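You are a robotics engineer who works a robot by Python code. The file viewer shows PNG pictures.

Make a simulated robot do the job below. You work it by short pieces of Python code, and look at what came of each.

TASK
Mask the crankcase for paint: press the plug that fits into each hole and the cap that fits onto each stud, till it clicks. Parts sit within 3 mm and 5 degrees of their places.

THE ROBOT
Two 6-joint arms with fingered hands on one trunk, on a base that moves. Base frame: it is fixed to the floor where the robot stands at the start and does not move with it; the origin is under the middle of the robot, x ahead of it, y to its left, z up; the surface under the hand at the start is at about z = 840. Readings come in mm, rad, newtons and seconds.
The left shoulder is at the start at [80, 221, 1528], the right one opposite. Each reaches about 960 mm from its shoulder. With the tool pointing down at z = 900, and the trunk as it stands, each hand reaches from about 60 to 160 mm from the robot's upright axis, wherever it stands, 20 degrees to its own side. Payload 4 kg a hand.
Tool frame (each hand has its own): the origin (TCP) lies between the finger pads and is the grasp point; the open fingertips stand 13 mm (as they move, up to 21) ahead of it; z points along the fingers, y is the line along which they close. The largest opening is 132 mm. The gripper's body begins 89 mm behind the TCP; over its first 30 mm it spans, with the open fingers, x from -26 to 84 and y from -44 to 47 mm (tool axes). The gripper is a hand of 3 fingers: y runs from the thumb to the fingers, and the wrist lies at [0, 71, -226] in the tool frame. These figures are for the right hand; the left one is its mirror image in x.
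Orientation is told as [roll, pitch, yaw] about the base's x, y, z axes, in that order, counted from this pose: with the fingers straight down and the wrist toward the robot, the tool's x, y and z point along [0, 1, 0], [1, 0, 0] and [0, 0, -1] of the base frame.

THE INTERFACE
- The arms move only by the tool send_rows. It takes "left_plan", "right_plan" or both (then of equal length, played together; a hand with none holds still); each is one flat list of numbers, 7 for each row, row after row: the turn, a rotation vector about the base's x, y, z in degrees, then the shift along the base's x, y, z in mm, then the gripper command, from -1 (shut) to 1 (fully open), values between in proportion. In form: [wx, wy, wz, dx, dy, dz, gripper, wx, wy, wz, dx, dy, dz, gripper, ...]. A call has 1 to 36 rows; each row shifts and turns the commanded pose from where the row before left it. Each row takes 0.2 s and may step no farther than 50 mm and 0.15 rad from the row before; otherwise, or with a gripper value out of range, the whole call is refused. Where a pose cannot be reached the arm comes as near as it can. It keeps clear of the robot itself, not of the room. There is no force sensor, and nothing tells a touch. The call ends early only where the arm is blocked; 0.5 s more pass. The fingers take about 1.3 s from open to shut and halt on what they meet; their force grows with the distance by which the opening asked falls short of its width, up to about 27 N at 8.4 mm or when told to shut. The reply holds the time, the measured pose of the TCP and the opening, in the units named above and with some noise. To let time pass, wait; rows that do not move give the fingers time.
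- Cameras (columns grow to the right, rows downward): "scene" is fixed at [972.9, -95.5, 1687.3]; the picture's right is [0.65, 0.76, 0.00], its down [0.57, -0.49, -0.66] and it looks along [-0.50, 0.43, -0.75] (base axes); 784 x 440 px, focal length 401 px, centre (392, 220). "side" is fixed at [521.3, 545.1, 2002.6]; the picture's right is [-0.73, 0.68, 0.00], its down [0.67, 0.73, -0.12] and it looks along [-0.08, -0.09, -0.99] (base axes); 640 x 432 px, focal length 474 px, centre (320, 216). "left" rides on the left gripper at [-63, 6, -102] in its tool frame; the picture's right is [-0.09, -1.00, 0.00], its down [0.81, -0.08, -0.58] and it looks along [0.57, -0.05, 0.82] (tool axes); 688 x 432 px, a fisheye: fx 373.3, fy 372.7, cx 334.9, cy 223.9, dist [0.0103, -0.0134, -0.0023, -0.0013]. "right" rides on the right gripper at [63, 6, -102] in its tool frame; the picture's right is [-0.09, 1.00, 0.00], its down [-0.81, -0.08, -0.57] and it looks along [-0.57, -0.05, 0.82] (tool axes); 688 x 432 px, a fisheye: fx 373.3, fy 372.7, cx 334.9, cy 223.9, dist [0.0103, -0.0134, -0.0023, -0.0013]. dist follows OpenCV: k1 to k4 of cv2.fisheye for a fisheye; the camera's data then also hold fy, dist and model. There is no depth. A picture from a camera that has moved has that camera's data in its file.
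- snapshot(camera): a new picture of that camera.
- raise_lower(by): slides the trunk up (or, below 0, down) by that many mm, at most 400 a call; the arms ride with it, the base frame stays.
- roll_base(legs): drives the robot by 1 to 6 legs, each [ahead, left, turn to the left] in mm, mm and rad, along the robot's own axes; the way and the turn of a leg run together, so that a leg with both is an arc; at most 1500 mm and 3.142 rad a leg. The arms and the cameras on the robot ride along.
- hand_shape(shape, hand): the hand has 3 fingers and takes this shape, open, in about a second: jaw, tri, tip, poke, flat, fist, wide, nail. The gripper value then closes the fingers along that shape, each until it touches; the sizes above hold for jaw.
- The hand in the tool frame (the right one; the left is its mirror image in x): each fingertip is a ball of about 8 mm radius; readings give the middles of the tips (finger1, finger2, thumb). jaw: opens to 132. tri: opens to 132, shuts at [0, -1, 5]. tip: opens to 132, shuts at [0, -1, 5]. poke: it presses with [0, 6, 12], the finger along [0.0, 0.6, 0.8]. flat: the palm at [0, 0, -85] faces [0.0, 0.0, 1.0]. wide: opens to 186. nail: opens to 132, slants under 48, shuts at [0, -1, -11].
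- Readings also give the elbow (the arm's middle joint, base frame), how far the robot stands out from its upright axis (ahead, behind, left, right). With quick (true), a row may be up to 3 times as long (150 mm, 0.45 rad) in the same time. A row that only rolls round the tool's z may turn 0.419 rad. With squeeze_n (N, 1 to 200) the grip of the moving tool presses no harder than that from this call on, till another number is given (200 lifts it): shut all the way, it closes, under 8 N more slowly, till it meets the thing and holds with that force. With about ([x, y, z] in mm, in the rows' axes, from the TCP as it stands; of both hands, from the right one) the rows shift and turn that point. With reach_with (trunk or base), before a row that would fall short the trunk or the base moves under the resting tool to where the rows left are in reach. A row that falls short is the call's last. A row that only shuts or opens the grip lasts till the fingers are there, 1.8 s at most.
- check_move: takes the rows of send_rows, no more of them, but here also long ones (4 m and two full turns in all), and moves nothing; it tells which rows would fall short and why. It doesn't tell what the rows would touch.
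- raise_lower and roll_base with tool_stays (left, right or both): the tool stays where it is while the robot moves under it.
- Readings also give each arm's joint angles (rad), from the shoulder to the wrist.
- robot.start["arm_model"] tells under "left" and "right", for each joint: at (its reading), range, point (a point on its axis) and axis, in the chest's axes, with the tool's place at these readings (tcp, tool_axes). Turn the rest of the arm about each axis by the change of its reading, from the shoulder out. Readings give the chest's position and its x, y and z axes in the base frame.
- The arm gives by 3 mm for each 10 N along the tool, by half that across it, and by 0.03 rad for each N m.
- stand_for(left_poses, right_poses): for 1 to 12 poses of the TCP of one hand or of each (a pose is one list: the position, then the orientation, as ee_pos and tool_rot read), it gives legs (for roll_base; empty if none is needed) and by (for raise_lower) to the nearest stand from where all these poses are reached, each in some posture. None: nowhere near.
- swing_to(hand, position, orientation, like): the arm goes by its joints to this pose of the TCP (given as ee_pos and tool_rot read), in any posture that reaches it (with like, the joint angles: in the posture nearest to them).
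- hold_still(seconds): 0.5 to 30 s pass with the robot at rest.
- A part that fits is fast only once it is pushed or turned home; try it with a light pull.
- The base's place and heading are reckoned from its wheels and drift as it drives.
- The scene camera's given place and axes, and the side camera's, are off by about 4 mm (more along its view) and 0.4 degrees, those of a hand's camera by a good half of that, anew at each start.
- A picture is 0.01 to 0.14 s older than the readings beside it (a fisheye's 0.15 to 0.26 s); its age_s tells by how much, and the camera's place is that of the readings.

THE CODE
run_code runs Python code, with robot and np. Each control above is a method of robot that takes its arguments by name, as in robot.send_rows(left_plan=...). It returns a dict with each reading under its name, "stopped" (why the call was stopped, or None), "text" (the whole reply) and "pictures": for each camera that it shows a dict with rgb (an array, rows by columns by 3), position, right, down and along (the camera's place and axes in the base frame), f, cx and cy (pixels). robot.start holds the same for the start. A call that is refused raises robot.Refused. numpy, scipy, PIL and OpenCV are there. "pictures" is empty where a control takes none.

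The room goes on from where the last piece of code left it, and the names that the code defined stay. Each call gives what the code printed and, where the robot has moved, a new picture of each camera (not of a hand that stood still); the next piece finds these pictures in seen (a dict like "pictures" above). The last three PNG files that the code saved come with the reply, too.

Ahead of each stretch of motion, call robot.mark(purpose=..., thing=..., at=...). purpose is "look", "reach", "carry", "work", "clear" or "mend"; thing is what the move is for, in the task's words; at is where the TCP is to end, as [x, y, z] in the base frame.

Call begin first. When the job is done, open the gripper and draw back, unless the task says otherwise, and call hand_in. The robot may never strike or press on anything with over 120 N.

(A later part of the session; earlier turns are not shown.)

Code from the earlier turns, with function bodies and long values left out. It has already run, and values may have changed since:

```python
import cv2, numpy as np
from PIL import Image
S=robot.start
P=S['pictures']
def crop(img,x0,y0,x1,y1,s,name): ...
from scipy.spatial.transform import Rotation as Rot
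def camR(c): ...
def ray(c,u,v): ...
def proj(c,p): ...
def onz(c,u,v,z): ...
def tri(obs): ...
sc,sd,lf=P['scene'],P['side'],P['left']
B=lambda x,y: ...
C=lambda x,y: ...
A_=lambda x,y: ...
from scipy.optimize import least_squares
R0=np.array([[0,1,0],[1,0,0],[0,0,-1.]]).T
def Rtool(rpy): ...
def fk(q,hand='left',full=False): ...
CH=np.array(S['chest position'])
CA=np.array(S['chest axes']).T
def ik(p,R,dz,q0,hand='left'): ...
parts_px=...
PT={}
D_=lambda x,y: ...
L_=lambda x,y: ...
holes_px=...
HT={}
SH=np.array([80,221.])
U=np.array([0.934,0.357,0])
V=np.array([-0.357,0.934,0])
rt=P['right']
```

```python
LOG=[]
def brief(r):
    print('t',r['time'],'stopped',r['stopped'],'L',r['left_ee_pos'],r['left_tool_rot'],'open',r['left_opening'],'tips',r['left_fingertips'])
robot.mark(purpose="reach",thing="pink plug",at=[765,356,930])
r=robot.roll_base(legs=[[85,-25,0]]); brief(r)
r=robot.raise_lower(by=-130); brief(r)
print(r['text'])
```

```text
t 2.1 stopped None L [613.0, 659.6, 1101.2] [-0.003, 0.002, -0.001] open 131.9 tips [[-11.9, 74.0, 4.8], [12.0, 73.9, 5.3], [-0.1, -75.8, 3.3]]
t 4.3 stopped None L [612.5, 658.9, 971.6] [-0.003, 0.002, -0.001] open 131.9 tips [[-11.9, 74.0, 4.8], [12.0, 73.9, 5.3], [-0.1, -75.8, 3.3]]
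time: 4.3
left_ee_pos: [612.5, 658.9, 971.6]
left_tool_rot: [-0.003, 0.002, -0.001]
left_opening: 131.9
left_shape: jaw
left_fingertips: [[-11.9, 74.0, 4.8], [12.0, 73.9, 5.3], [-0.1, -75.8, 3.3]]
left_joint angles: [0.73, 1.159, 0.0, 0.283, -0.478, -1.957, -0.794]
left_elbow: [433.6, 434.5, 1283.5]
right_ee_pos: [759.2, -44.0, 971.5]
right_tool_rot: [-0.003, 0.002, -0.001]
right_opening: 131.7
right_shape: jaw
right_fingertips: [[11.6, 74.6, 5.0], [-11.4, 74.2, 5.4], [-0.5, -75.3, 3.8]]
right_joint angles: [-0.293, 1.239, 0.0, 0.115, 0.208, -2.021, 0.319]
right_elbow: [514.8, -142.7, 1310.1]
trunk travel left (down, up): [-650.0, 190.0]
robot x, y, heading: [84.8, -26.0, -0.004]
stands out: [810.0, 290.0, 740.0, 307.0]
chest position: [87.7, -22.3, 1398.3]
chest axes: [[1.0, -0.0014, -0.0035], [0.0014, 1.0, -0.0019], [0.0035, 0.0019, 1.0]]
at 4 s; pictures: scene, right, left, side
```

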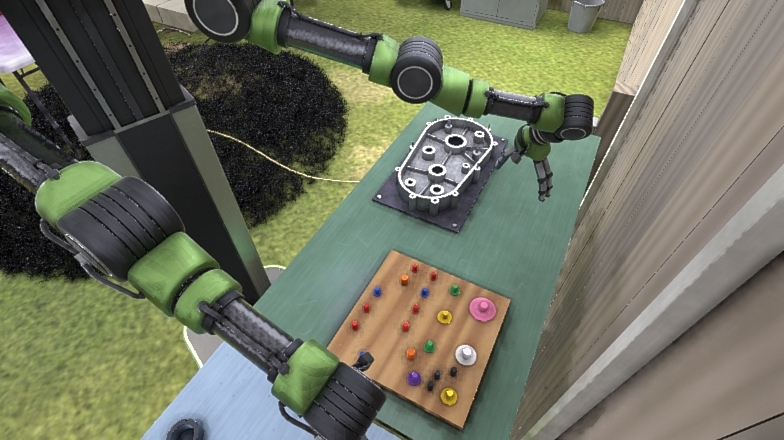

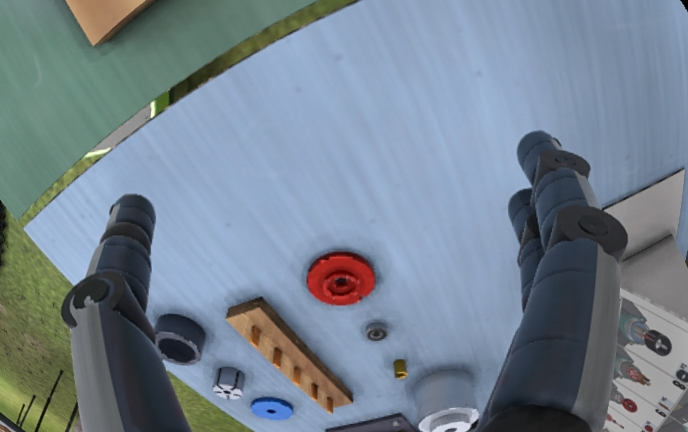

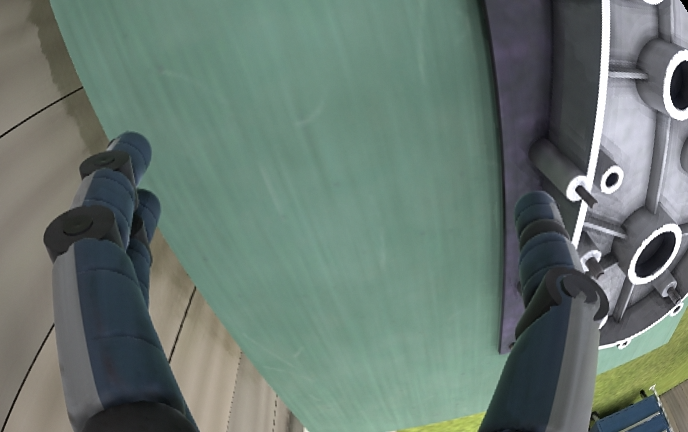

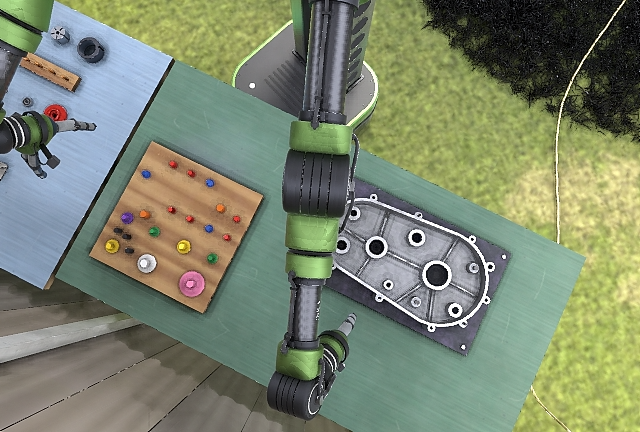

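```python
ST={'r':r}
def upd(r):
    ST['r']=r
    return r
def pose(hand='left',r=None):
    r=r or ST['r']
    return np.array(r[hand+'_ee_pos'],float),Rtool(r[hand+'_tool_rot'])
def g_of(op): return float(np.clip(op/132*2-1,-1,1))
def rows_from(poses,p0,R_0,grips):
    out=[];p=p0;R=R_0
    for (pi,Ri),g in zip(poses,grips):
        w=np.degrees(Rot.from_matrix(Ri@R.T).as_rotvec())
        out+= [*map(float,w),*map(float,pi-p),float(g)]
        p,R=pi,Ri
    return out
def ease(n):
    t=np.arange(1,n+1)/n
    return 0.5*(t)+0.5*(t*t*(3-2*t))
def Ryaw(y): return Rtool([0,0,np.radians(y)])
r=upd(robot.hand_shape(shape='tri',hand='left')); brief(r)
p0,R_0=pose(); pr,Rr=pose('right')
n=20; s=ease(n)
tgt=np.array([765,356,935.])
sp=np.clip((s-0.0),0,1)
posesL=[(p0+(tgt-p0)*np.array([si,si,si**3]),Ryaw(-128*si)) for si in s]
shR=np.array([162.,-246,0])
posesR=[]
for si in ease(12).tolist()+[1]*(n-12):
    Rz=Rot.from_euler('z',-20*si,degrees=True).as_matrix()
    posesR.append((shR+Rz@(pr-shR),Rz@Rr))
LP=rows_from(posesL,p0,R_0,[1+(g_of(45)-1)*si for si in s]); RP=rows_from(posesR,pr,Rr,[1]*n)
print(np.array(LP).reshape(-1,7))
print(robot.check_move(left_plan=LP,right_plan=RP)['text'])
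```

```text
t 5.2 stopped None L [612.7, 658.9, 971.2] [-0.003, 0.004, -0.001] open 131.9 tips [[-11.9, 74.0, 4.8], [12.0, 73.9, 5.3], [-0.1, -75.8, 3.3]]
[[  0.16  -0.23  -3.61   4.36  -8.67  -0.     0.96]
 [  0.     0.    -4.53   5.39 -10.72  -0.01   0.92]
 [  0.     0.    -5.3    6.3  -12.53  -0.03   0.86]
 [  0.     0.    -5.97   7.1  -14.12  -0.08   0.8 ]
 [  0.     0.    -6.54   7.79 -15.49  -0.18   0.73]
 [  0.     0.    -7.02   8.36 -16.62  -0.32   0.66]
 [  0.     0.    -7.41   8.81 -17.53  -0.52   0.58]
 [  0.     0.    -7.7    9.16 -18.21  -0.78   0.5 ]
 [  0.     0.    -7.89   9.39 -18.67  -1.11   0.42]
 [  0.     0.    -7.98   9.5  -18.89  -1.49   0.34]
 [  0.     0.    -7.98   9.5  -18.89  -1.91   0.26]
 [  0.     0.    -7.89   9.39 -18.67  -2.36   0.18]
 [  0.     0.    -7.7    9.16 -18.21  -2.8    0.1 ]
 [  0.     0.    -7.41   8.81 -17.53  -3.2    0.02]
 [  0.     0.    -7.02   8.36 -16.62  -3.53  -0.05]
 [  0.     0.    -6.54   7.79 -15.49  -3.76  -0.12]
 [  0.     0.    -5.97   7.1  -14.12  -3.85  -0.18]
 [  0.     0.    -5.3    6.3  -12.53  -3.77  -0.23]
 [  0.     0.    -4.53   5.39 -10.72  -3.49  -0.28]
 [  0.     0.    -3.66   4.36  -8.67  -3.02  -0.32]]
left hand would fall short: row 2, 3, 4 (row 2: joint 5 at its end (1 is at the shoulder); short by 12.0 mm and 0.07 rad; another posture of the arm reaches the last pose; with reach_with the robot looks for a place from which the rows are in reach)
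left fingertips at the last pose, as now bent (base frame): [[707.0, 302.0, 932.0], [726.0, 287.0, 932.0], [809.0, 412.0, 933.0]]
right fingertips at the last pose, as now bent (base frame): [[861.0, -276.0, 968.0], [853.0, -299.0, 968.0], [717.0, -237.0, 970.0]]
at 5 s; pictures: scene, side
```

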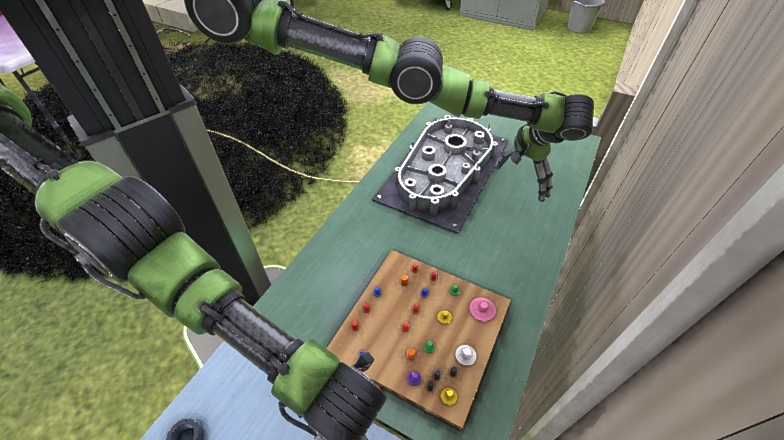

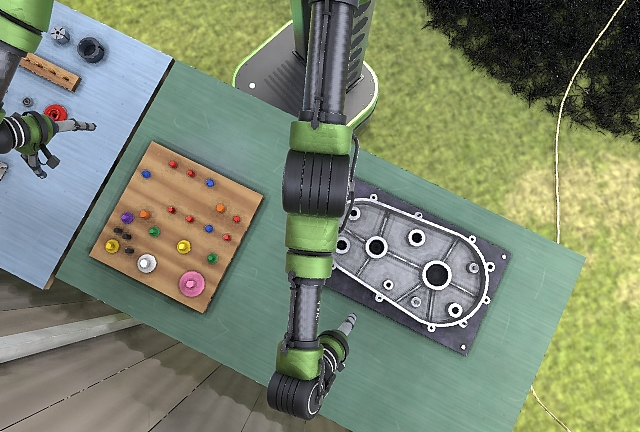

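```python
def sync():
    global CH,CA
    r=ST['r']; CH=np.array(r['chest position']); CA=np.array(r['chest axes']).T
sync()
def fkw(q,hand='left'):
    a,b=fk(q,hand); return CA@a+CH, CA@b
qa=np.array(ST['r']['left_joint angles'])
qb,e,m=ik(tgt,Ryaw(-128),0,np.array([0.2,0.6,0,1.0,-0.6,-1.2,-2.4])); print(qb,e,m)
n=22; s=ease(n)
pa,Ra=fkw(qa); dp=p0-pa
posesL=[]
for si in s:
    p,R=fkw(qa+(qb-qa)*si); posesL.append((p+dp*(1-si),R))
    print(np.round(si,2),posesL[-1][0],np.degrees(Rot.from_matrix(R@R0.T).as_euler('xyz')))
posesR=[]
for si in ease(12).tolist()+[1]*(n-12):
    Rz=Rot.from_euler('z',-20*si,degrees=True).as_matrix()
    posesR.append((shR+Rz@(pr-shR),Rz@Rr))
LP=rows_from(posesL,p0,R_0,[1+(g_of(45)-1)*si for si in s]); RP=rows_from(posesR,pr,Rr,[1]*n)
print(np.abs(np.array(LP).reshape(-1,7)).max(0))
print(robot.check_move(left_plan=LP,right_plan=RP)['text'])
```

```text
[ 0.19  0.56  0.    1.3  -0.45 -1.32 -2.43] 2.966260578860352e-12 0.572650560782543
0.03 [622.68 652.07 968.02] [-0.78 -1.17 -3.09]
0.06 [634.4  643.39 964.37] [-1.42 -2.52 -6.87]
0.09 [647.36 632.87 960.43] [ -2.    -4.04 -11.3 ]
0.13 [661.06 620.55 956.36] [ -2.46  -5.67 -16.35]
0.18 [675.   606.52 952.29] [ -2.75  -7.32 -21.95]
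0.23 [688.72 590.93 948.35] [ -2.83  -8.92 -28.08]
0.28 [701.79 574.02 944.62] [ -2.67 -10.39 -34.66]
0.33 [713.88 556.06 941.16] [ -2.28 -11.63 -41.64]
0.39 [724.71 537.38 938.03] [ -1.68 -12.59 -48.94]
0.44 [734.13 518.35 935.26] [ -0.93 -13.18 -56.46]
0.5 [742.06 499.33 932.89] [ -0.1  -13.39 -64.1 ]
0.56 [748.52 480.65 930.95] [  0.73 -13.18 -71.73]
0.61 [753.62 462.62 929.46] [  1.48 -12.58 -79.24]
0.67 [757.5  445.51 928.45] [  2.07 -11.62 -86.53]
0.72 [760.33 429.5  927.93] [  2.47 -10.37 -93.5 ]
0.77 [762.3  414.75 927.92] [   2.63   -8.9  -100.06]
0.82 [763.61 401.36 928.38] [   2.55   -7.29 -106.16]
0.87 [764.41 389.36 929.26] [   2.27   -5.64 -111.75]
0.91 [764.84 378.81 930.49] [   1.81   -4.02 -116.77]
0.94 [765.03 369.72 931.95] [   1.23   -2.49 -121.18]
0.97 [765.07 362.11 933.5 ] [   0.61   -1.14 -124.94]
1.0 [765.02 356.   934.99] [   0.   -0. -128.]
[ 1.67  1.47  7.44 13.94 19.03  4.07  0.97]
every row is in reach
left fingertips at the last pose, as now bent (base frame): [[707.0, 302.0, 932.0], [726.0, 287.0, 933.0], [808.0, 412.0, 933.0]]
right fingertips at the last pose, as now bent (base frame): [[861.0, -276.0, 968.0], [853.0, -299.0, 968.0], [717.0, -237.0, 970.0]]
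at 5 s; pictures: scene, side
```

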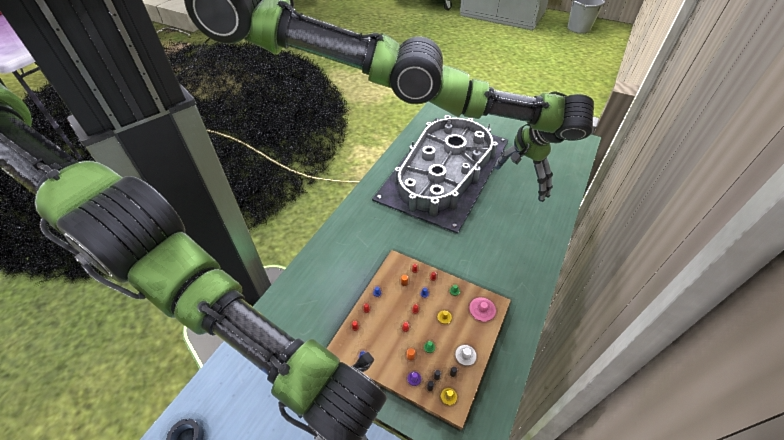

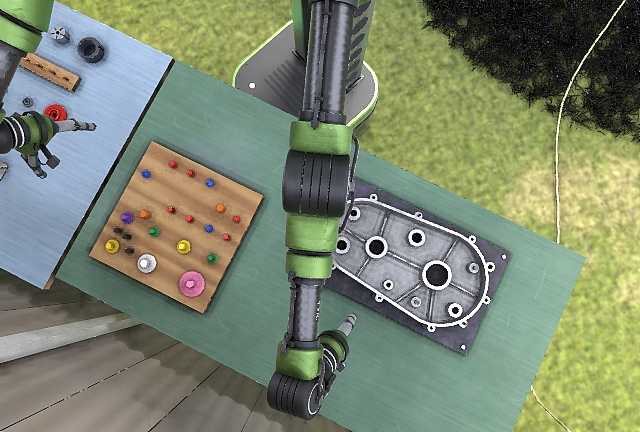

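```python
posesL=[(np.array([p[0],p[1],p0[2]+(945-p0[2])*si]),R) for (p,R),si in zip(posesL,s)]
LP=rows_from(posesL,p0,R_0,[1+(g_of(45)-1)*si for si in s])
ck=robot.check_move(left_plan=LP,right_plan=RP)['text']; print(ck[:60])
assert ck.startswith('every')
robot.mark(purpose="reach",thing="pink plug",at=[765,356,945])
r=upd(robot.send_rows(left_plan=LP,right_plan=RP)); brief(r); print(r['pictures'].keys()); print(r['text'])
CMD={'p':posesL[-1][0].copy(),'R':posesL[-1][1].copy(),'g':g_of(45)}
```

```text
every row is in reach
left fingertips at the last pose, as n
t 10.9 stopped None L [762.8, 351.8, 948.3] [-0.002, -0.003, -2.233] open 44.4 tips [[-12.0, 29.4, 4.8], [11.8, 29.9, 5.2], [-0.1, -32.0, 3.5]]
dict_keys([])
time: 10.9
left_ee_pos: [762.8, 351.8, 948.3]
left_tool_rot: [-0.002, -0.003, -2.233]
left_opening: 44.4
left_shape: tri
left_fingertips: [[-12.0, 29.4, 4.8], [11.8, 29.9, 5.2], [-0.1, -32.0, 3.5]]
left_joint angles: [0.182, 0.545, 0.0, 1.372, -0.45, -1.379, -2.449]
left_elbow: [384.7, 236.7, 1097.9]
right_ee_pos: [789.8, -261.7, 971.0]
right_tool_rot: [-0.006, -0.001, -0.346]
right_opening: 131.7
right_shape: jaw
right_fingertips: [[11.6, 74.6, 5.0], [-11.4, 74.2, 5.4], [-0.5, -75.3, 3.8]]
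right_joint angles: [0.056, 1.269, 0.0, 0.047, 0.197, -1.984, 0.309]
right_elbow: [531.4, -265.4, 1323.4]
left joints allow a turn about the tool's z of: [0.524, -1.396]
right joints allow a turn about the tool's z of: [0.0, 0.0]
trunk travel left (down, up): [-650.0, 190.0]
robot x, y, heading: [84.8, -26.0, -0.004]
stands out: [833.0, 290.0, 440.0, 306.0]
chest position: [87.8, -24.8, 1396.6]
chest axes: [[1.0, -0.0014, -0.0039], [0.0014, 1.0, -0.0002], [0.0039, 0.0002, 1.0]]
at 11 s; pictures: scene, right, left, side
```

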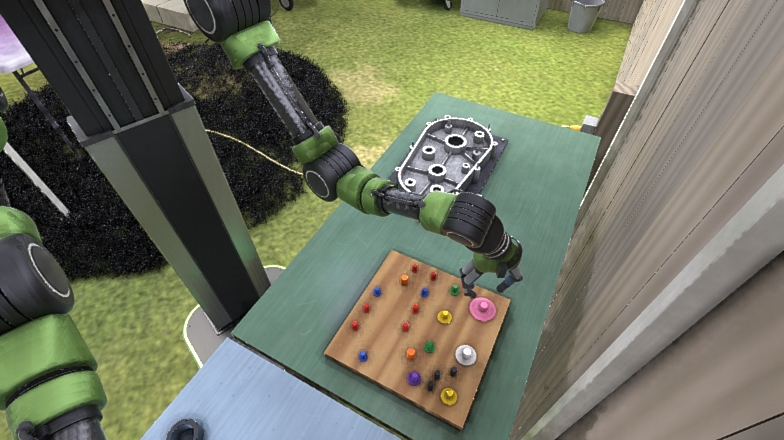

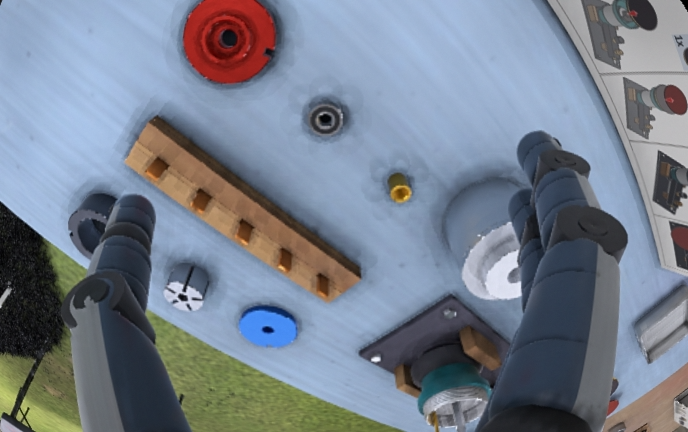

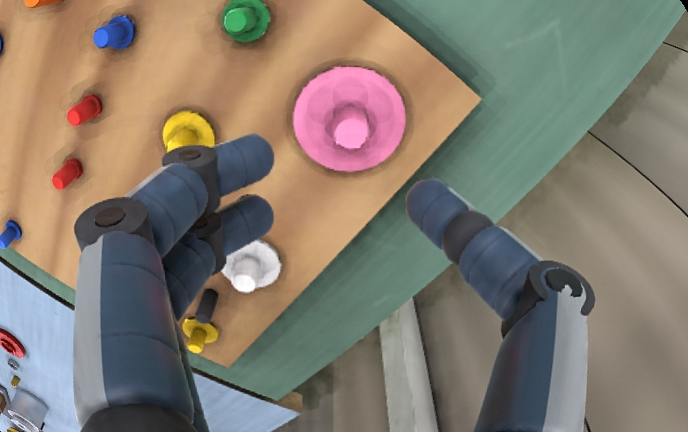

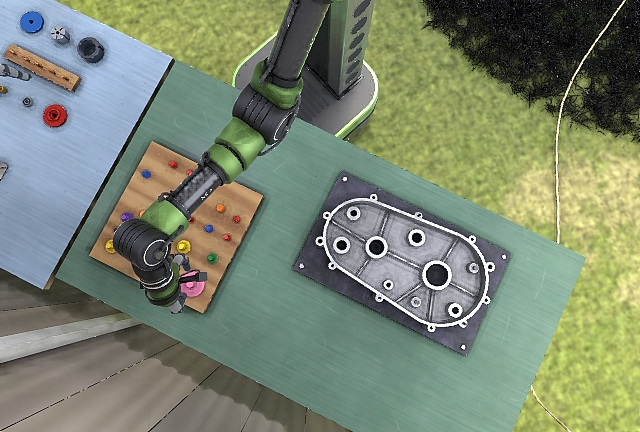

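```python
import time
def snap(cam='left',n=4):
    rs=[robot.snapshot(camera=cam) for _ in range(n)]
    c=dict(rs[-1]['pictures'][cam])
    c['rgb']=np.mean([x['pictures'][cam]['rgb'].astype(np.float32) for x in rs],0)
    for k in ('position','right','down','along'): c[k]=np.mean([x['pictures'][cam][k] for x in rs],0)
    c['rs']=[{k:v for k,v in x.items() if k!='pictures'} for x in rs]
    return c
c=snap('left',6)
for x in c['rs']: print({k:v for k,v in x.items() if k in('time','left_ee_pos','left_tool_rot')})
print(c['rs'][0]['text'][:400])
sd2=snap('side',8); sc2=snap('scene',8)
u8=lambda a:np.clip(a,0,255).astype(np.uint8)
crop(u8(sd2['rgb']),290,165,515,360,5,'a.png')
crop(u8(c['rgb']),0,0,500,380,2.4,'b.png')
V1=c
```

```text
{}
{}
{}
{}
{}
{}
taken
at 11 s; pictures: a.png, b.png
```

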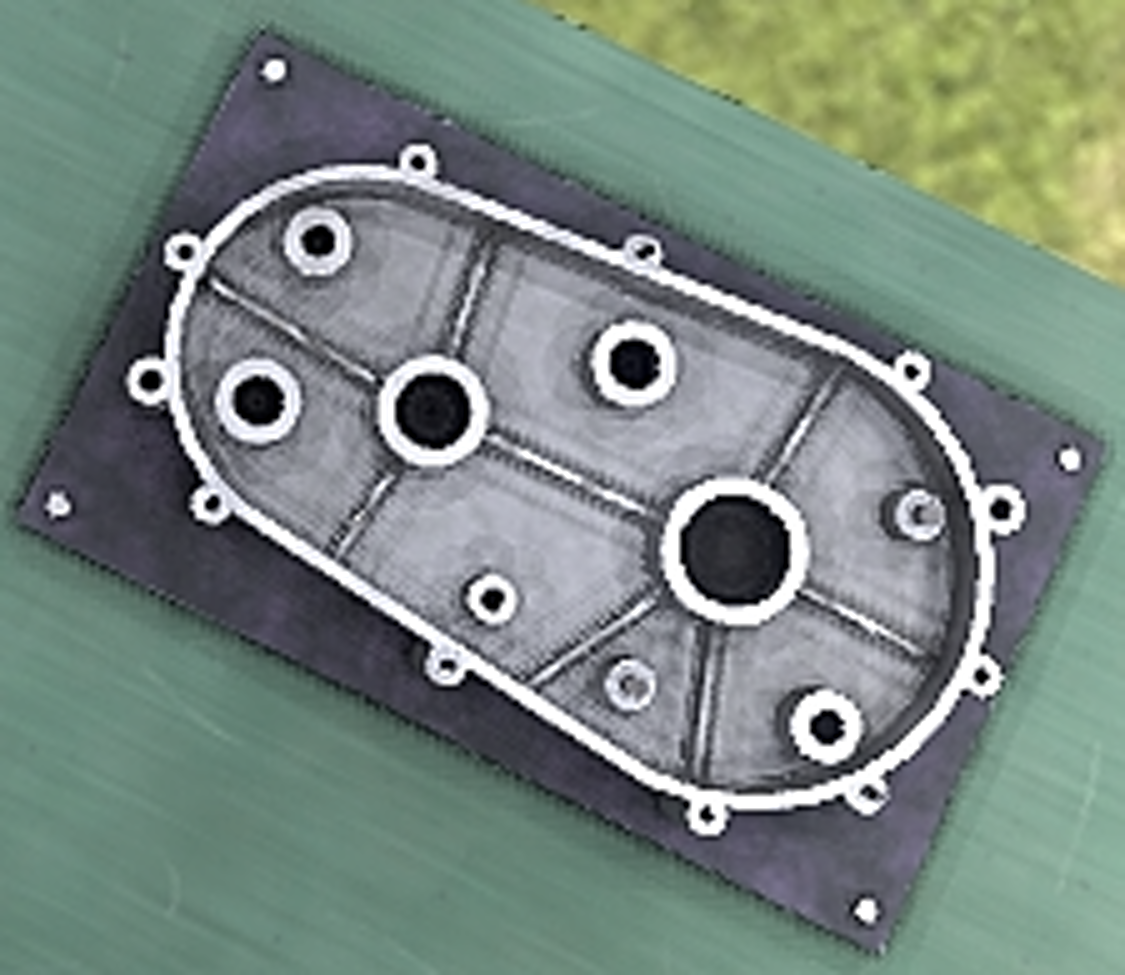

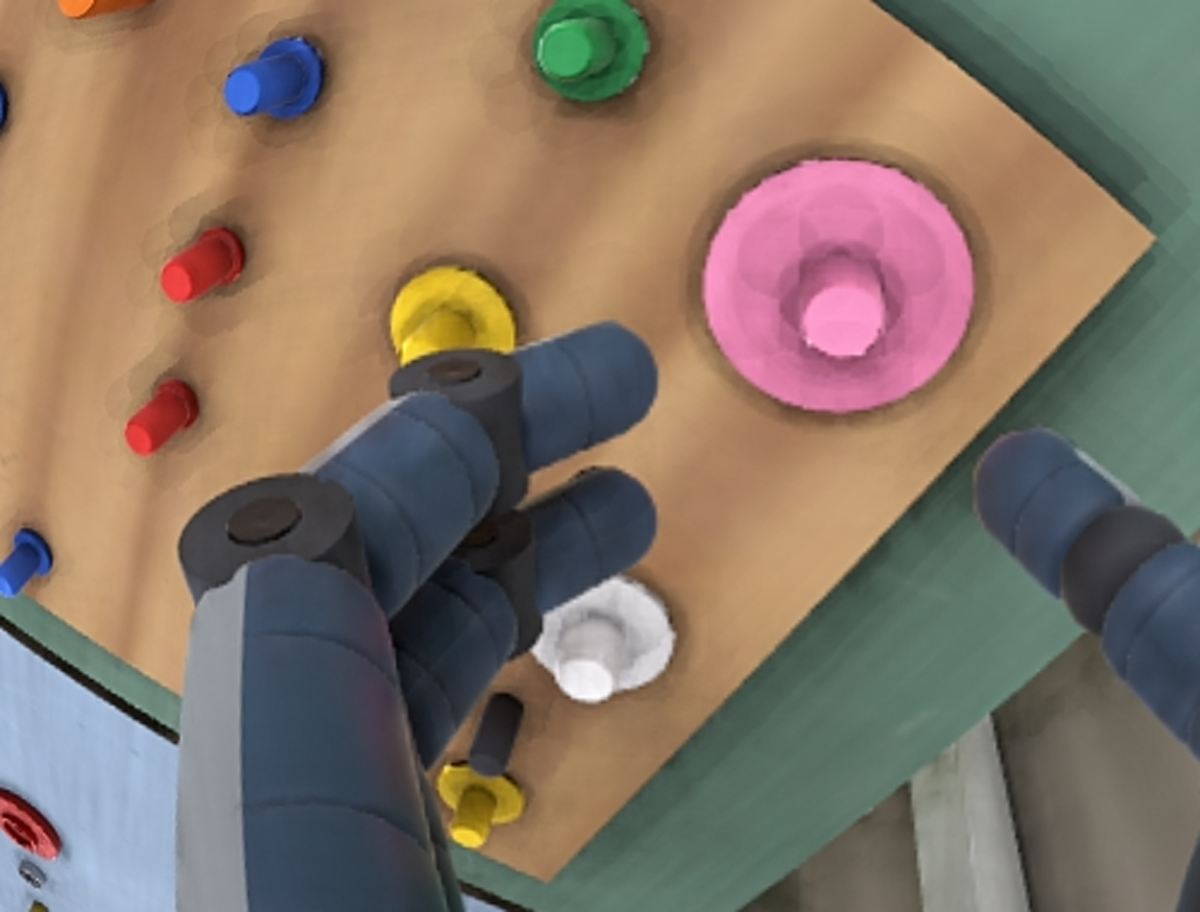

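```python
rs=[robot.snapshot(camera='left') for _ in range(3)]
for x in rs:
    q=x['pictures']['left']; print(q['position'],q['right'],q['along'],q['age_s'],x.keys())
p,R=pose()
print('cam in tool',R.T@(V1['position']-p)); np.set_printoptions(precision=4); print(camR(V1)@R)
pS,RS=pose(r=S); print('cam in tool',RS.T@(lf['position']-pS)); print(camR(lf)@RS); np.set_printoptions(precision=2)
def sphere_outline(c,ctr,rad,n=60):
    o=np.array(c['position']); d=ctr-o; L=np.linalg.norm(d); d/=L
    a=np.cross(d,[0.3,0.2,1]);a/=np.linalg.norm(a);b=np.cross(d,a)
    th=np.linspace(0,2*np.pi,n,endpoint=False)
    rr=rad*np.sqrt(1-(rad/L)**2); cc=ctr-d*rad**2/L
    return cc+rr*(np.outer(np.cos(th),a)+np.outer(np.sin(th),b))
def overlay(c,ptsets,box,s,name,gain=1.0):
    x0,y0,x1,y1=box
    im=cv2.resize(u8(c['rgb'][y0:y1,x0:x1]*gain),None,fx=s,fy=s,interpolation=cv2.INTER_CUBIC)
    cols=[(255,0,0),(0,255,255),(255,255,0),(0,255,0),(255,0,255)]
    for i,pts in enumerate(ptsets):
        pts=np.atleast_2d(pts)
        uv=proj(c,pts) if pts.shape[1]==3 else pts
        for u,v in uv:
            cv2.circle(im,(int(round((u-x0+.5)*s-.5)),int(round((v-y0+.5)*s-.5))),1,cols[i%5],-1)
    if name: Image.fromarray(im).save(name)
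    return im
tips=np.array(ST['r']['left_fingertips'])
overlay(V1,[sphere_outline(V1,p+R@t,8) for t in tips]+[np.array([PT['pink'],PT['gr1'],PT['blue1'],PT['red3'],PT['red4'],PT['white'],PT['ye2']])],(40,0,480,300),2.8,'a.png')
overlay(lf,[sphere_outline(lf,pS+RS@t,8) for t in np.array(S['left_fingertips'])],(60,100,600,280),2.3,'b.png')
```

```text
[ 708.3  386.  1049. ] [ 0.54  0.84 -0.  ] [ 0.48 -0.31 -0.82] 0.199 dict_keys(['stopped', 'text', 'taken', 'pictures'])
[ 708.3  386.  1049. ] [ 0.54  0.84 -0.  ] [ 0.48 -0.31 -0.82] 0.199 dict_keys(['stopped', 'text', 'taken', 'pictures'])
[ 708.3  386.  1049. ] [ 0.54  0.84 -0.  ] [ 0.48 -0.31 -0.82] 0.199 dict_keys(['stopped', 'text', 'taken', 'pictures'])
cam in tool [ -64.21    6.84 -100.55]
[[-0.0927 -0.9957  0.0002]
 [ 0.8144 -0.0761 -0.5753]
 [ 0.5729 -0.0532  0.8179]]
cam in tool [ -63.2978    4.558  -102.5461]
[[-0.0937 -0.9956 -0.0002]
 [ 0.8154 -0.0766 -0.5739]
 [ 0.5714 -0.0539  0.8189]]
at 11 s; pictures: a.png, b.png
```

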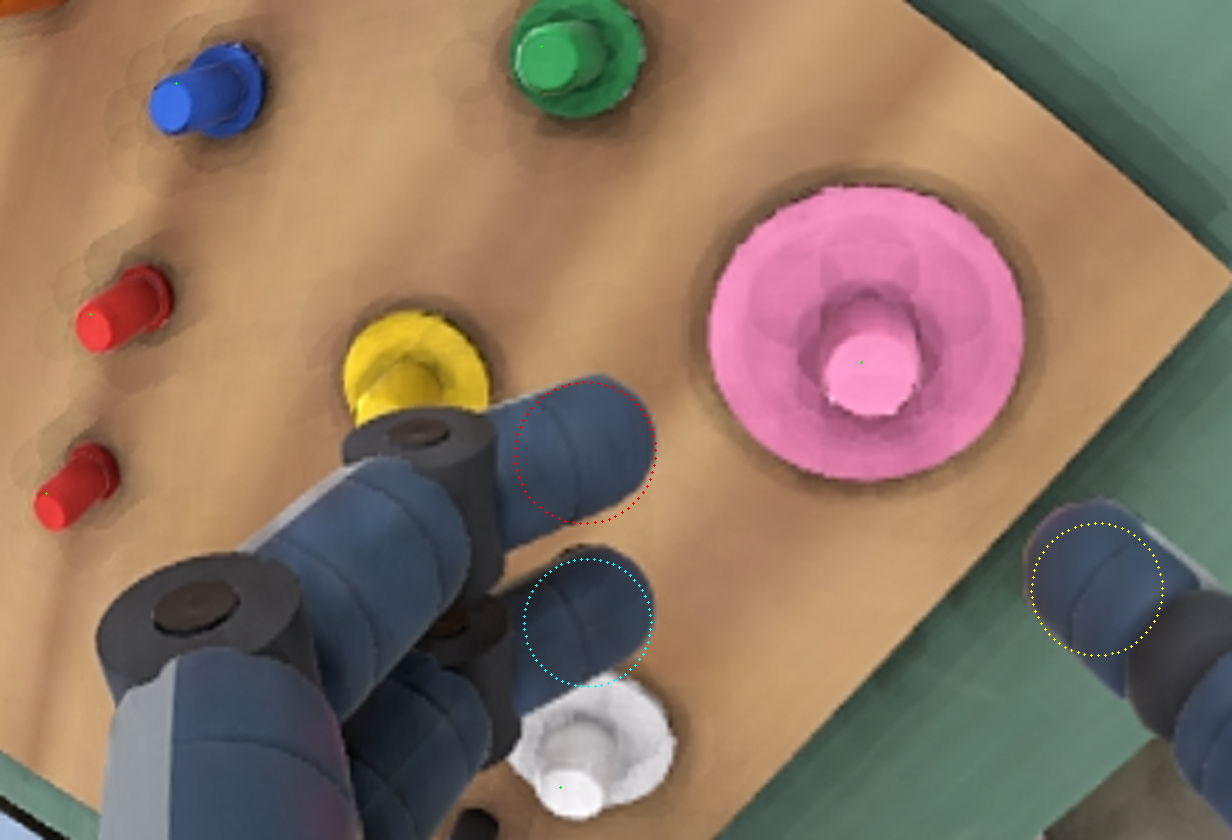

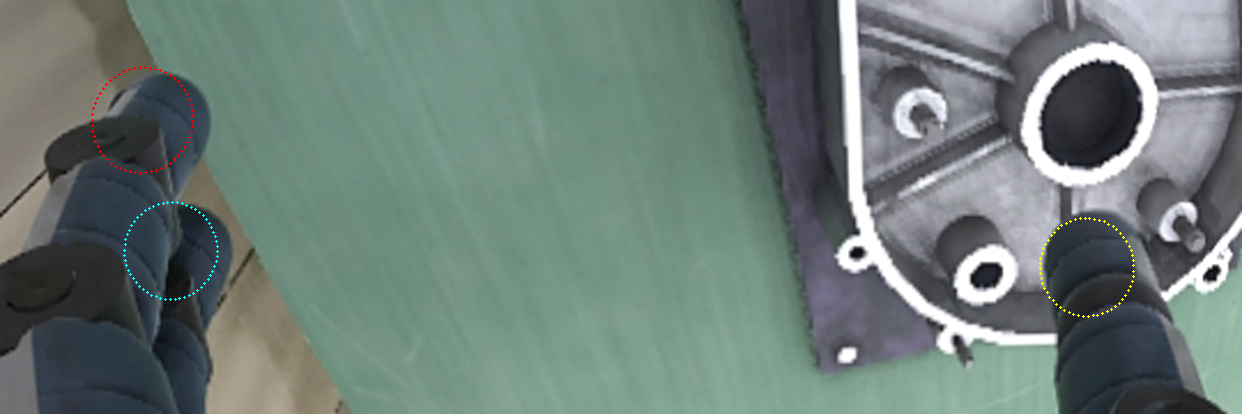

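```python
ck=robot.check_move(left_plan=[0,0,0,0,0,0,CMD['g']]); print(ck.keys(), ck['text'])
for i in range(2):
    r=upd(robot.hold_still(seconds=0.5)); brief(r); print(r['left_joint angles'],r['chest position'])
    q=robot.snapshot(camera='left')['pictures']['left']; p,R=pose(); print(q['position'],R.T@(q['position']-p))
print(seen['left']['position'])
```

```text
dict_keys(['stopped', 'text', 'every row is in reach', 'left fingertips at the last pose, as now bent (base frame)', 'pictures']) every row is in reach
left fingertips at the last pose, as now bent (base frame): [[734.0, 337.0, 942.0], [753.0, 322.0, 942.0], [782.0, 378.0, 943.0]]
t 11.4 stopped None L [762.6, 351.9, 948.2] [-0.003, -0.004, -2.233] open 44.4 tips [[-12.0, 29.4, 4.8], [11.8, 29.9, 5.2], [-0.1, -32.0, 3.5]]
[0.182, 0.545, 0.0, 1.372, -0.45, -1.381, -2.449] [87.8, -24.8, 1396.6]
[ 708.2  386.1 1048.9] [ -64.23    6.88 -100.48]
t 11.9 stopped None L [762.7, 351.9, 948.2] [-0.003, -0.004, -2.233] open 44.4 tips [[-12.0, 29.4, 4.8], [11.8, 29.9, 5.2], [-0.1, -32.0, 3.5]]
[0.182, 0.545, 0.0, 1.372, -0.45, -1.381, -2.449] [87.7, -24.8, 1396.6]
[ 708.2  386.  1049. ] [ -64.25    7.02 -100.58]
[ 708.3  386.  1049. ]
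at 12 s; pictures: scene, side
```

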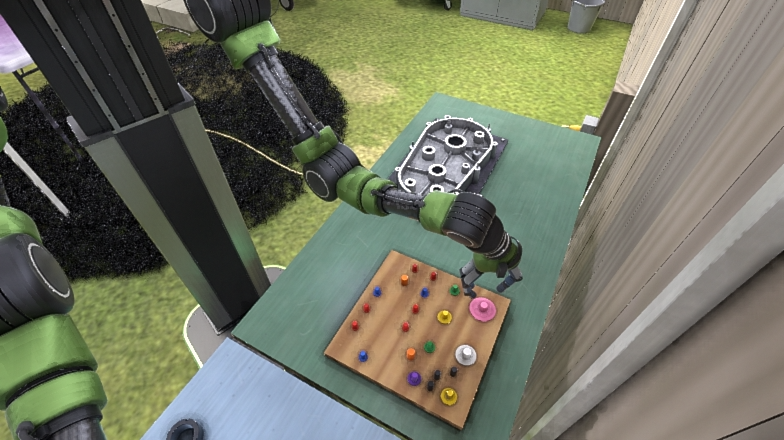

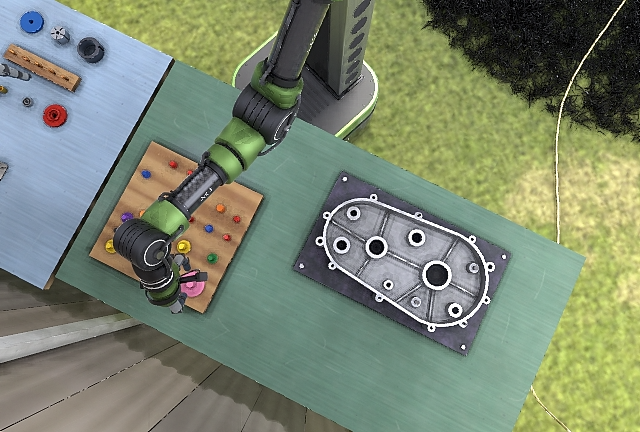

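```python
from scipy.ndimage import map_coordinates, gaussian_filter1d
def basis(ax):
    ax=ax/np.linalg.norm(ax); a=np.cross([0,1,0],ax); a/=np.linalg.norm(a); return a,np.cross(ax,a),ax
def hits(o,pts,base,ax,cyls,shrink=0.25):
    # does segment pts->o pass through a cylinder
    a,b,ax=basis(ax); M=np.array([a,b,ax]); O=M@(o-base); Q=(pts-base)@M.T
    d=O-Q; d/=np.linalg.norm(d,axis=1)[:,None]
    t=np.arange(0.3,60,0.4); X=Q[:,None,:]+t[None,:,None]*d[:,None,:]
    rr=np.hypot(X[...,0],X[...,1]); h=np.zeros(len(pts),bool)
    for r,z0,z1 in cyls: h|=((rr<r-shrink)&(X[...,2]>z0+0.05)&(X[...,2]<z1-0.05)).any(1)
    return h
def stack_samples(o,base,ax,cyls,dens=1.0,inner=True):
    # returns list of (cyl index, theta, frac along height, kind)
    a,b,ax=basis(ax); v=o-base; ph=np.arctan2(v@b,v@a); D=np.hypot(v@a,v@b); out=[]
    for i,(r,z0,z1) in enumerate(cyls):
        al=np.arccos(np.clip(r/max(D,1e-6),-1,1)) if D>r else 0
        n=int(max(24,2*np.pi*r*dens))
        for th in np.linspace(-np.pi,np.pi,n,endpoint=False):
            if abs(th)<al:
                out.append((i,ph+th,0,0))
                if inner and z1-z0>5: out.append((i,ph+th,1,0))
            else: out.append((i,ph+th,1,0))
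        if z1-z0>5 and al>0:
            for f in np.linspace(0.1,0.9,int((z1-z0)*dens)):
                out+= [(i,ph+al,f,1),(i,ph-al,f,1)]
    return np.array(out)
def stack_pts(sm,base,ax,cyls):
    a,b,ax=basis(ax); cy=np.array(cyls)[sm[:,0].astype(int)]
    rad=np.outer(np.cos(sm[:,1]),a)+np.outer(np.sin(sm[:,1]),b)
    pts=base+cy[:,:1]*rad+np.outer(cy[:,1]+(cy[:,2]-cy[:,1])*sm[:,2],ax)
    tan=np.where(sm[:,3:4]==1,ax[None],np.cross(ax,rad))
    return pts,tan
def find_edges(c,pts,tan,search=4,minc=4,mode='mag',out=None):
    uv=proj(c,pts); t=proj(c,pts+0.05*tan)-uv; t/=np.linalg.norm(t,axis=1)[:,None]+1e-12
    nrm=np.stack([t[:,1],-t[:,0]],1)
    s=np.arange(-search-1.5,search+1.51,0.25)
    prof=0
    for k in (-0.7,0,0.7):
        X=uv[:,None,:]+s[None,:,None]*nrm[:,None,:]+k*t[:,None,:]
        prof=prof+np.stack([map_coordinates(c['rgb'][...,j].astype(np.float32),[X[...,1],X[...,0]],order=1,mode='nearest') for j in range(3)],-1)/3
    g=gaussian_filter1d(prof,2.0,axis=1,order=1)*4
    if mode=='mag': m=np.linalg.norm(g,axis=2)
    elif mode=='up': m=g.mean(2)
    elif mode=='down': m=-g.mean(2)
    m=m*np.exp(-0.5*(s/(1.5*search))**2)[None]
    m[:,np.abs(s)>search]=0
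    k=m.argmax(1); ii=np.arange(len(k)); mk=m[ii,k]
    w=np.clip(m-0.6*mk[:,None],0,None)*(np.abs(s[None]-s[k][:,None])<1.3)
    off=(w*s[None]).sum(1)/np.maximum(w.sum(1),1e-9)
    H,W=c['rgb'].shape[:2]
    ok=(mk>minc)&(np.abs(off)<search-0.2)&(uv[:,0]>2)&(uv[:,1]>2)&(uv[:,0]<W-3)&(uv[:,1]<H-3)
    if 'mask' in c:
        ok&=map_coordinates(c['mask'].astype(np.float32),[uv[:,1],uv[:,0]],order=0,mode='nearest')<0.5
    return uv+off[:,None]*nrm,nrm,ok,mk
def fit_stack(cams,x0,model,free,searches=(6,3,2,1.5),prior=None,vis=None):
    x=np.array(x0,float); free=list(free)
    for se in searches:
        obs=[]
        for c in cams:
            base,ax,cy=model(x,c); o=np.array(c['position'])
            sm=stack_samples(o,base,ax,cy); pts,tan=stack_pts(sm,base,ax,cy)
            v=~hits(o,pts,base,ax,cy)
            # drop the foot of the knob
            v&=~((sm[:,0]>0)&(sm[:,2]==0))
            if vis: v&=vis(sm,pts)
            m,nr,ok,mk=find_edges(c,pts,tan,se); ok&=v
            obs.append((c,sm[ok],m[ok],nr[ok]))
        def f(y):
            z=x.copy(); z[free]=y; rr=[]
            for c,sm,m,nr in obs:
                pts,_=stack_pts(sm,*model(z,c)); rr.append(((proj(c,pts)-m)*nr).sum(1))
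            if prior: rr.append(prior(z))
            return np.concatenate(rr)
        res=least_squares(f,x[free],loss='cauchy',f_scale=0.4 if se<4 else 1.0); x[free]=res.x
    return x,obs,np.median(np.abs(res.fun))
ZA=np.array([0,0,1.])
def plug_model(x,c=None): # x,y,z(flange underside),rf,tf,rh,top
    return x[:3],ZA,[(x[3],0,x[4]),(x[5],x[4],x[6])]
def finger_mask(c):
    im=cv2.GaussianBlur(c['rgb'].astype(np.float32),(0,0),0.8); r_,g_,b_=im[...,0],im[...,1],im[...,2]
    m=((b_>r_+2)&(b_<150)&(b_-g_<45)&(g_-b_<5))|((im.max(2)<95)&(im.max(2)-im.min(2)<22))
    m=cv2.morphologyEx(m.astype(np.uint8),cv2.MORPH_OPEN,np.ones((9,9),np.uint8))
    return cv2.dilate(m,np.ones((7,7),np.uint8))
V1['mask']=finger_mask(V1)
sets=[]
for n,(u,v),rf,rh in [('pink',(871,370),31,8.5),('gr1',(545,62),12.5,6),('blue1',(172,107),9.5,5),('red3',(95,330),7.5,4.5),('red4',(50,512),7.5,4.5),('white',(572,793),23,8.5)]:
    t=onz(V1,40+(u+.5)/2.8-.5,(v+.5)/2.8-.5,876)
    x,obs,e=fit_stack([V1],[t[0],t[1],854,rf,2,rh,22],plug_model,[0,1,3,4,5,6]); print(n,x,e,PT[n])
    sets+=[obs[0][2],stack_pts(obs[0][1],*plug_model(x))[0]]
overlay(V1,[np.vstack(sets[1::2])],(40,0,480,300),2.8,'a.png');
```

```text
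pink [769.52 355.46 854.    30.9   -0.46   8.17  18.36] 0.16174546742460286 [765.18 356.05 876.79]
gr1 [690.47 340.91 854.    13.88 -12.37   5.58  14.81] 0.31940940879571955 [689.19 342.9  874.97]
blue1 [648.83 280.89 854.     9.78   0.57   4.95  19.35] 0.23497077090816842 [646.52 284.74 872.92]
red3 [668.3  234.76 854.     7.43   6.25   5.7   20.72] 0.18970855753605645 [665.55 236.75 875.7 ]
red4 [686.73 187.07 854.     7.39   4.52   5.77  20.97] 0.17520075304792282 [683.23 190.58 875.59]
white [818.9  241.89 854.    22.68   0.99   8.08  20.06] 0.2087804029116866 [812.92 245.56 878.88]
at 12 s; pictures: a.png
```

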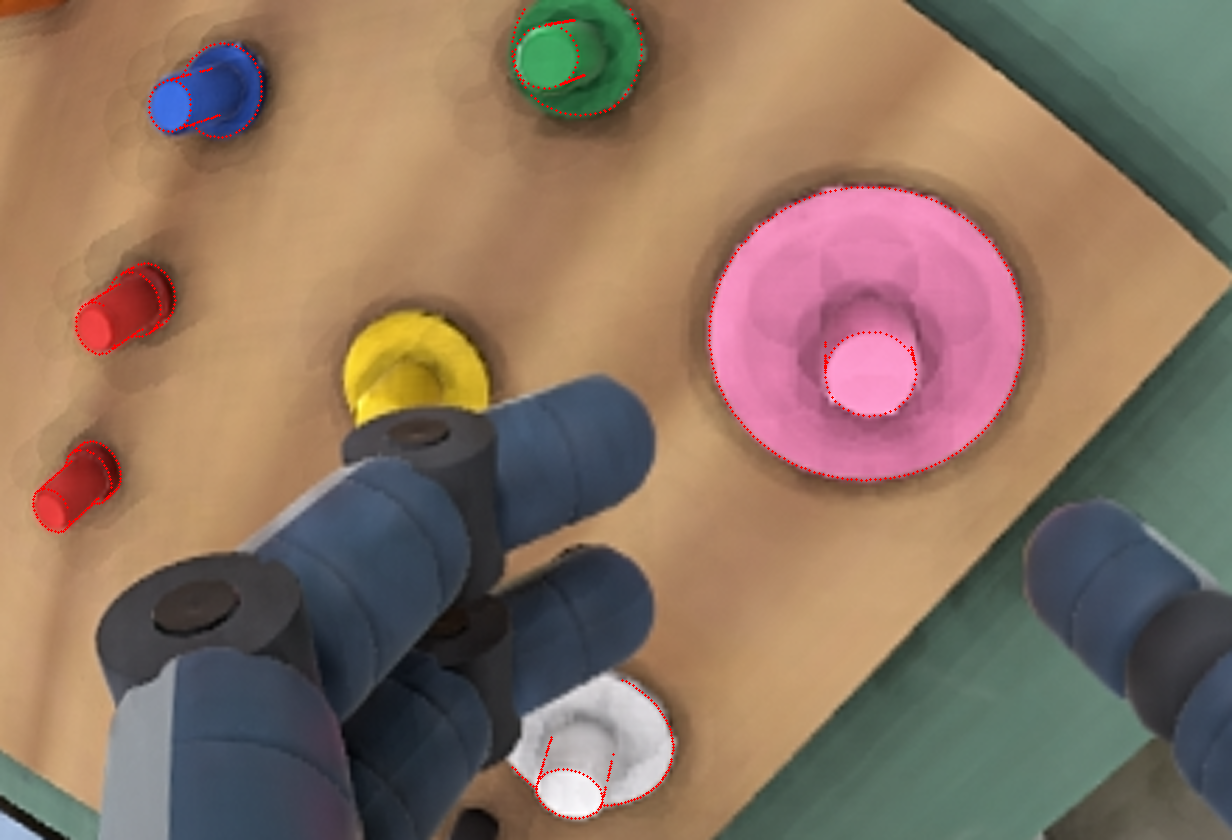

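```python
MR=Rot.from_matrix((camR(V1)@pose()[1]+camR(lf)@RS)/2).as_matrix()  # cam axes (rows) in tool
MP=np.array([-63.7,5.7,-101.5])
def toolc(c):
    Rc=Rot.from_matrix(camR(c)).as_matrix()
    R=Rc.T@MR; return np.array(c['position'])-R@MP,R
def yaw_of(R): return np.degrees(Rot.from_matrix(R@R0.T).as_euler('xyz'))
def send(poses,grips,p0,R_0,**kw):
    LP=rows_from(poses,p0,R_0,grips)
    r=upd(robot.send_rows(left_plan=LP,**kw)); CMD['g']=grips[-1]
    LOG.append((np.array(LP).reshape(-1,7),r['left_ee_pos'],r['left_tool_rot']))
    return r
def rel(d,n,g=None,dR=None,**kw):
    d=np.array(d,float); g0=CMD['g']; g=g0 if g is None else g
    w=np.zeros(3) if dR is None else Rot.from_matrix(dR).as_rotvec()
    s=ease(n)
    return send([(d*si,Rot.from_rotvec(w*si).as_matrix()) for si in s],[g0+(g-g0)*si for si in s],np.zeros(3),np.eye(3),**kw)
pt,Rt=toolc(V1); print(pt,yaw_of(Rt))
knob=np.array([768.9,355.8,0]); Rd=Ryaw(-128)
t=knob-Rd@[0,1.75,0]; t[2]=897
robot.mark(purpose="reach",thing="pink plug",at=[769,357,862])
r=rel(t-pt,5,g=g_of(36),dR=Rd@Rt.T); brief(r)
V2=snap('left',3); V2['mask']=finger_mask(V2); print(toolc(V2)[0],yaw_of(toolc(V2)[1]),t)
```

```text
[761.67 351.11 947.38] [  -0.09   -0.21 -127.97]
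t 13.3 stopped None L [770.2, 358.8, 896.2] [0.003, 0.002, -2.231] open 36.4 tips [[-11.8, 25.7, 4.8], [12.5, 26.0, 5.9], [-0.3, -27.2, 3.8]]
[769.38 357.78 895.95] [   0.32   -0.08 -127.82] [769.98 357.18 897.  ]
at 13 s; pictures: scene, left, side
```

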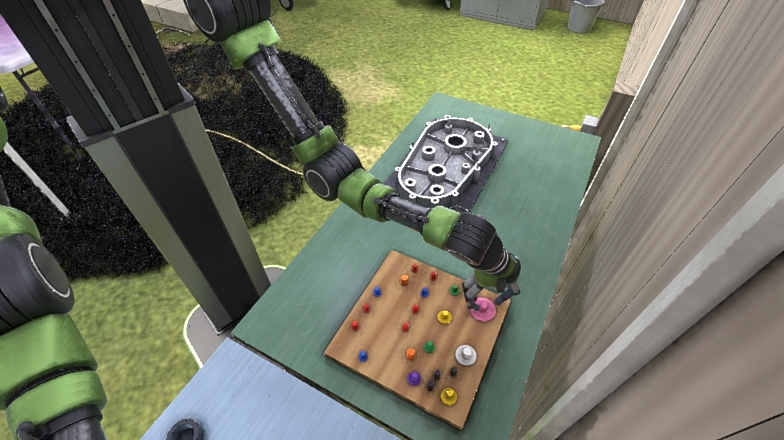

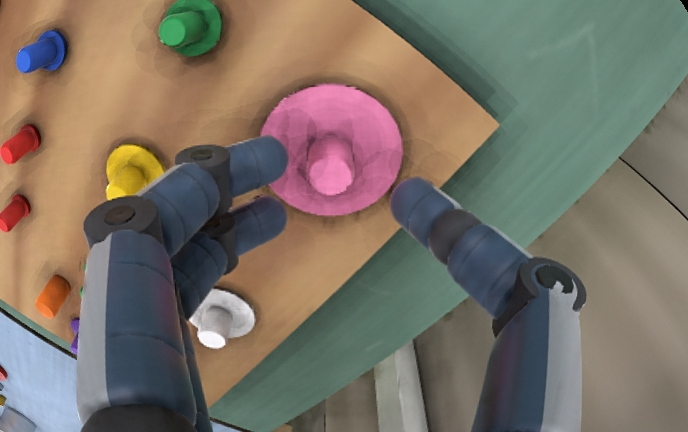

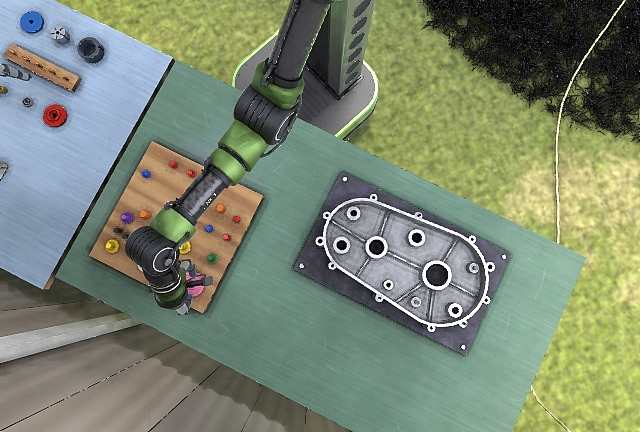

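```python
def knob_model(x,c=None): # x,y,z(flange underside),rf,tf,rh,top, chamfer
    return x[:3],ZA,[(x[3],0,x[4]),(x[5],x[4],x[6]-1.2),(x[5]-1.0,x[6]-1.2,x[6])]
sets=[]
for n,x0 in [('pink',[768.9,355.8,855,30.7,2,8.8,20]),('gr1',[690.5,341,855,12.5,2,6.5,20]),('blue1',[649,281,855,9.6,2,5.5,20]),('red3',[668.3,234.8,855,7.4,2,5.3,20]),('red4',[686.7,187,855,7.4,2,5.3,20]),('white',[818.5,242,855,22.6,2,8.8,20])]:
    x,obs,e=fit_stack([V1,V2],x0,plug_model,[0,1,2,3,5,6]); print(n,x,e,PT[n])
    sets+=[stack_pts(obs[1][1],*plug_model(x))[0]]
p,R=toolc(V2)
tips=np.array(ST['r']['left_fingertips'])
overlay(V2,[np.vstack(sets)]+[sphere_outline(V2,p+R@t,8) for t in tips],(0,0,480,360),2.6,'a.png');
crop(u8(V2['rgb']),230,70,450,260,5.5,'b.png')
```

```text
pink [769.07 355.66 853.82  30.29   2.     7.99  20.23] 0.30050999428068564 [765.18 356.05 876.79]
gr1 [692.05 341.42 852.03  12.18   2.     5.45  20.43] 0.47656671518229937 [689.19 342.9  874.97]
blue1 [648.55 278.75 850.38   9.49   2.     5.36  20.01] 0.6333440664474936 [646.52 284.74 872.92]
red3 [667.97 231.11 852.18   7.87   2.     5.18  19.83] 0.49038811348755107 [665.55 236.75 875.7 ]
red4 [686.04 180.56 847.99   7.9    2.     5.89  23.18] 0.2954256816162347 [683.23 190.58 875.59]
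white [819.99 241.43 852.64  22.15   2.     8.37  20.41] 0.31680070661580106 [812.92 245.56 878.88]
at 13 s; pictures: a.png, b.png
```

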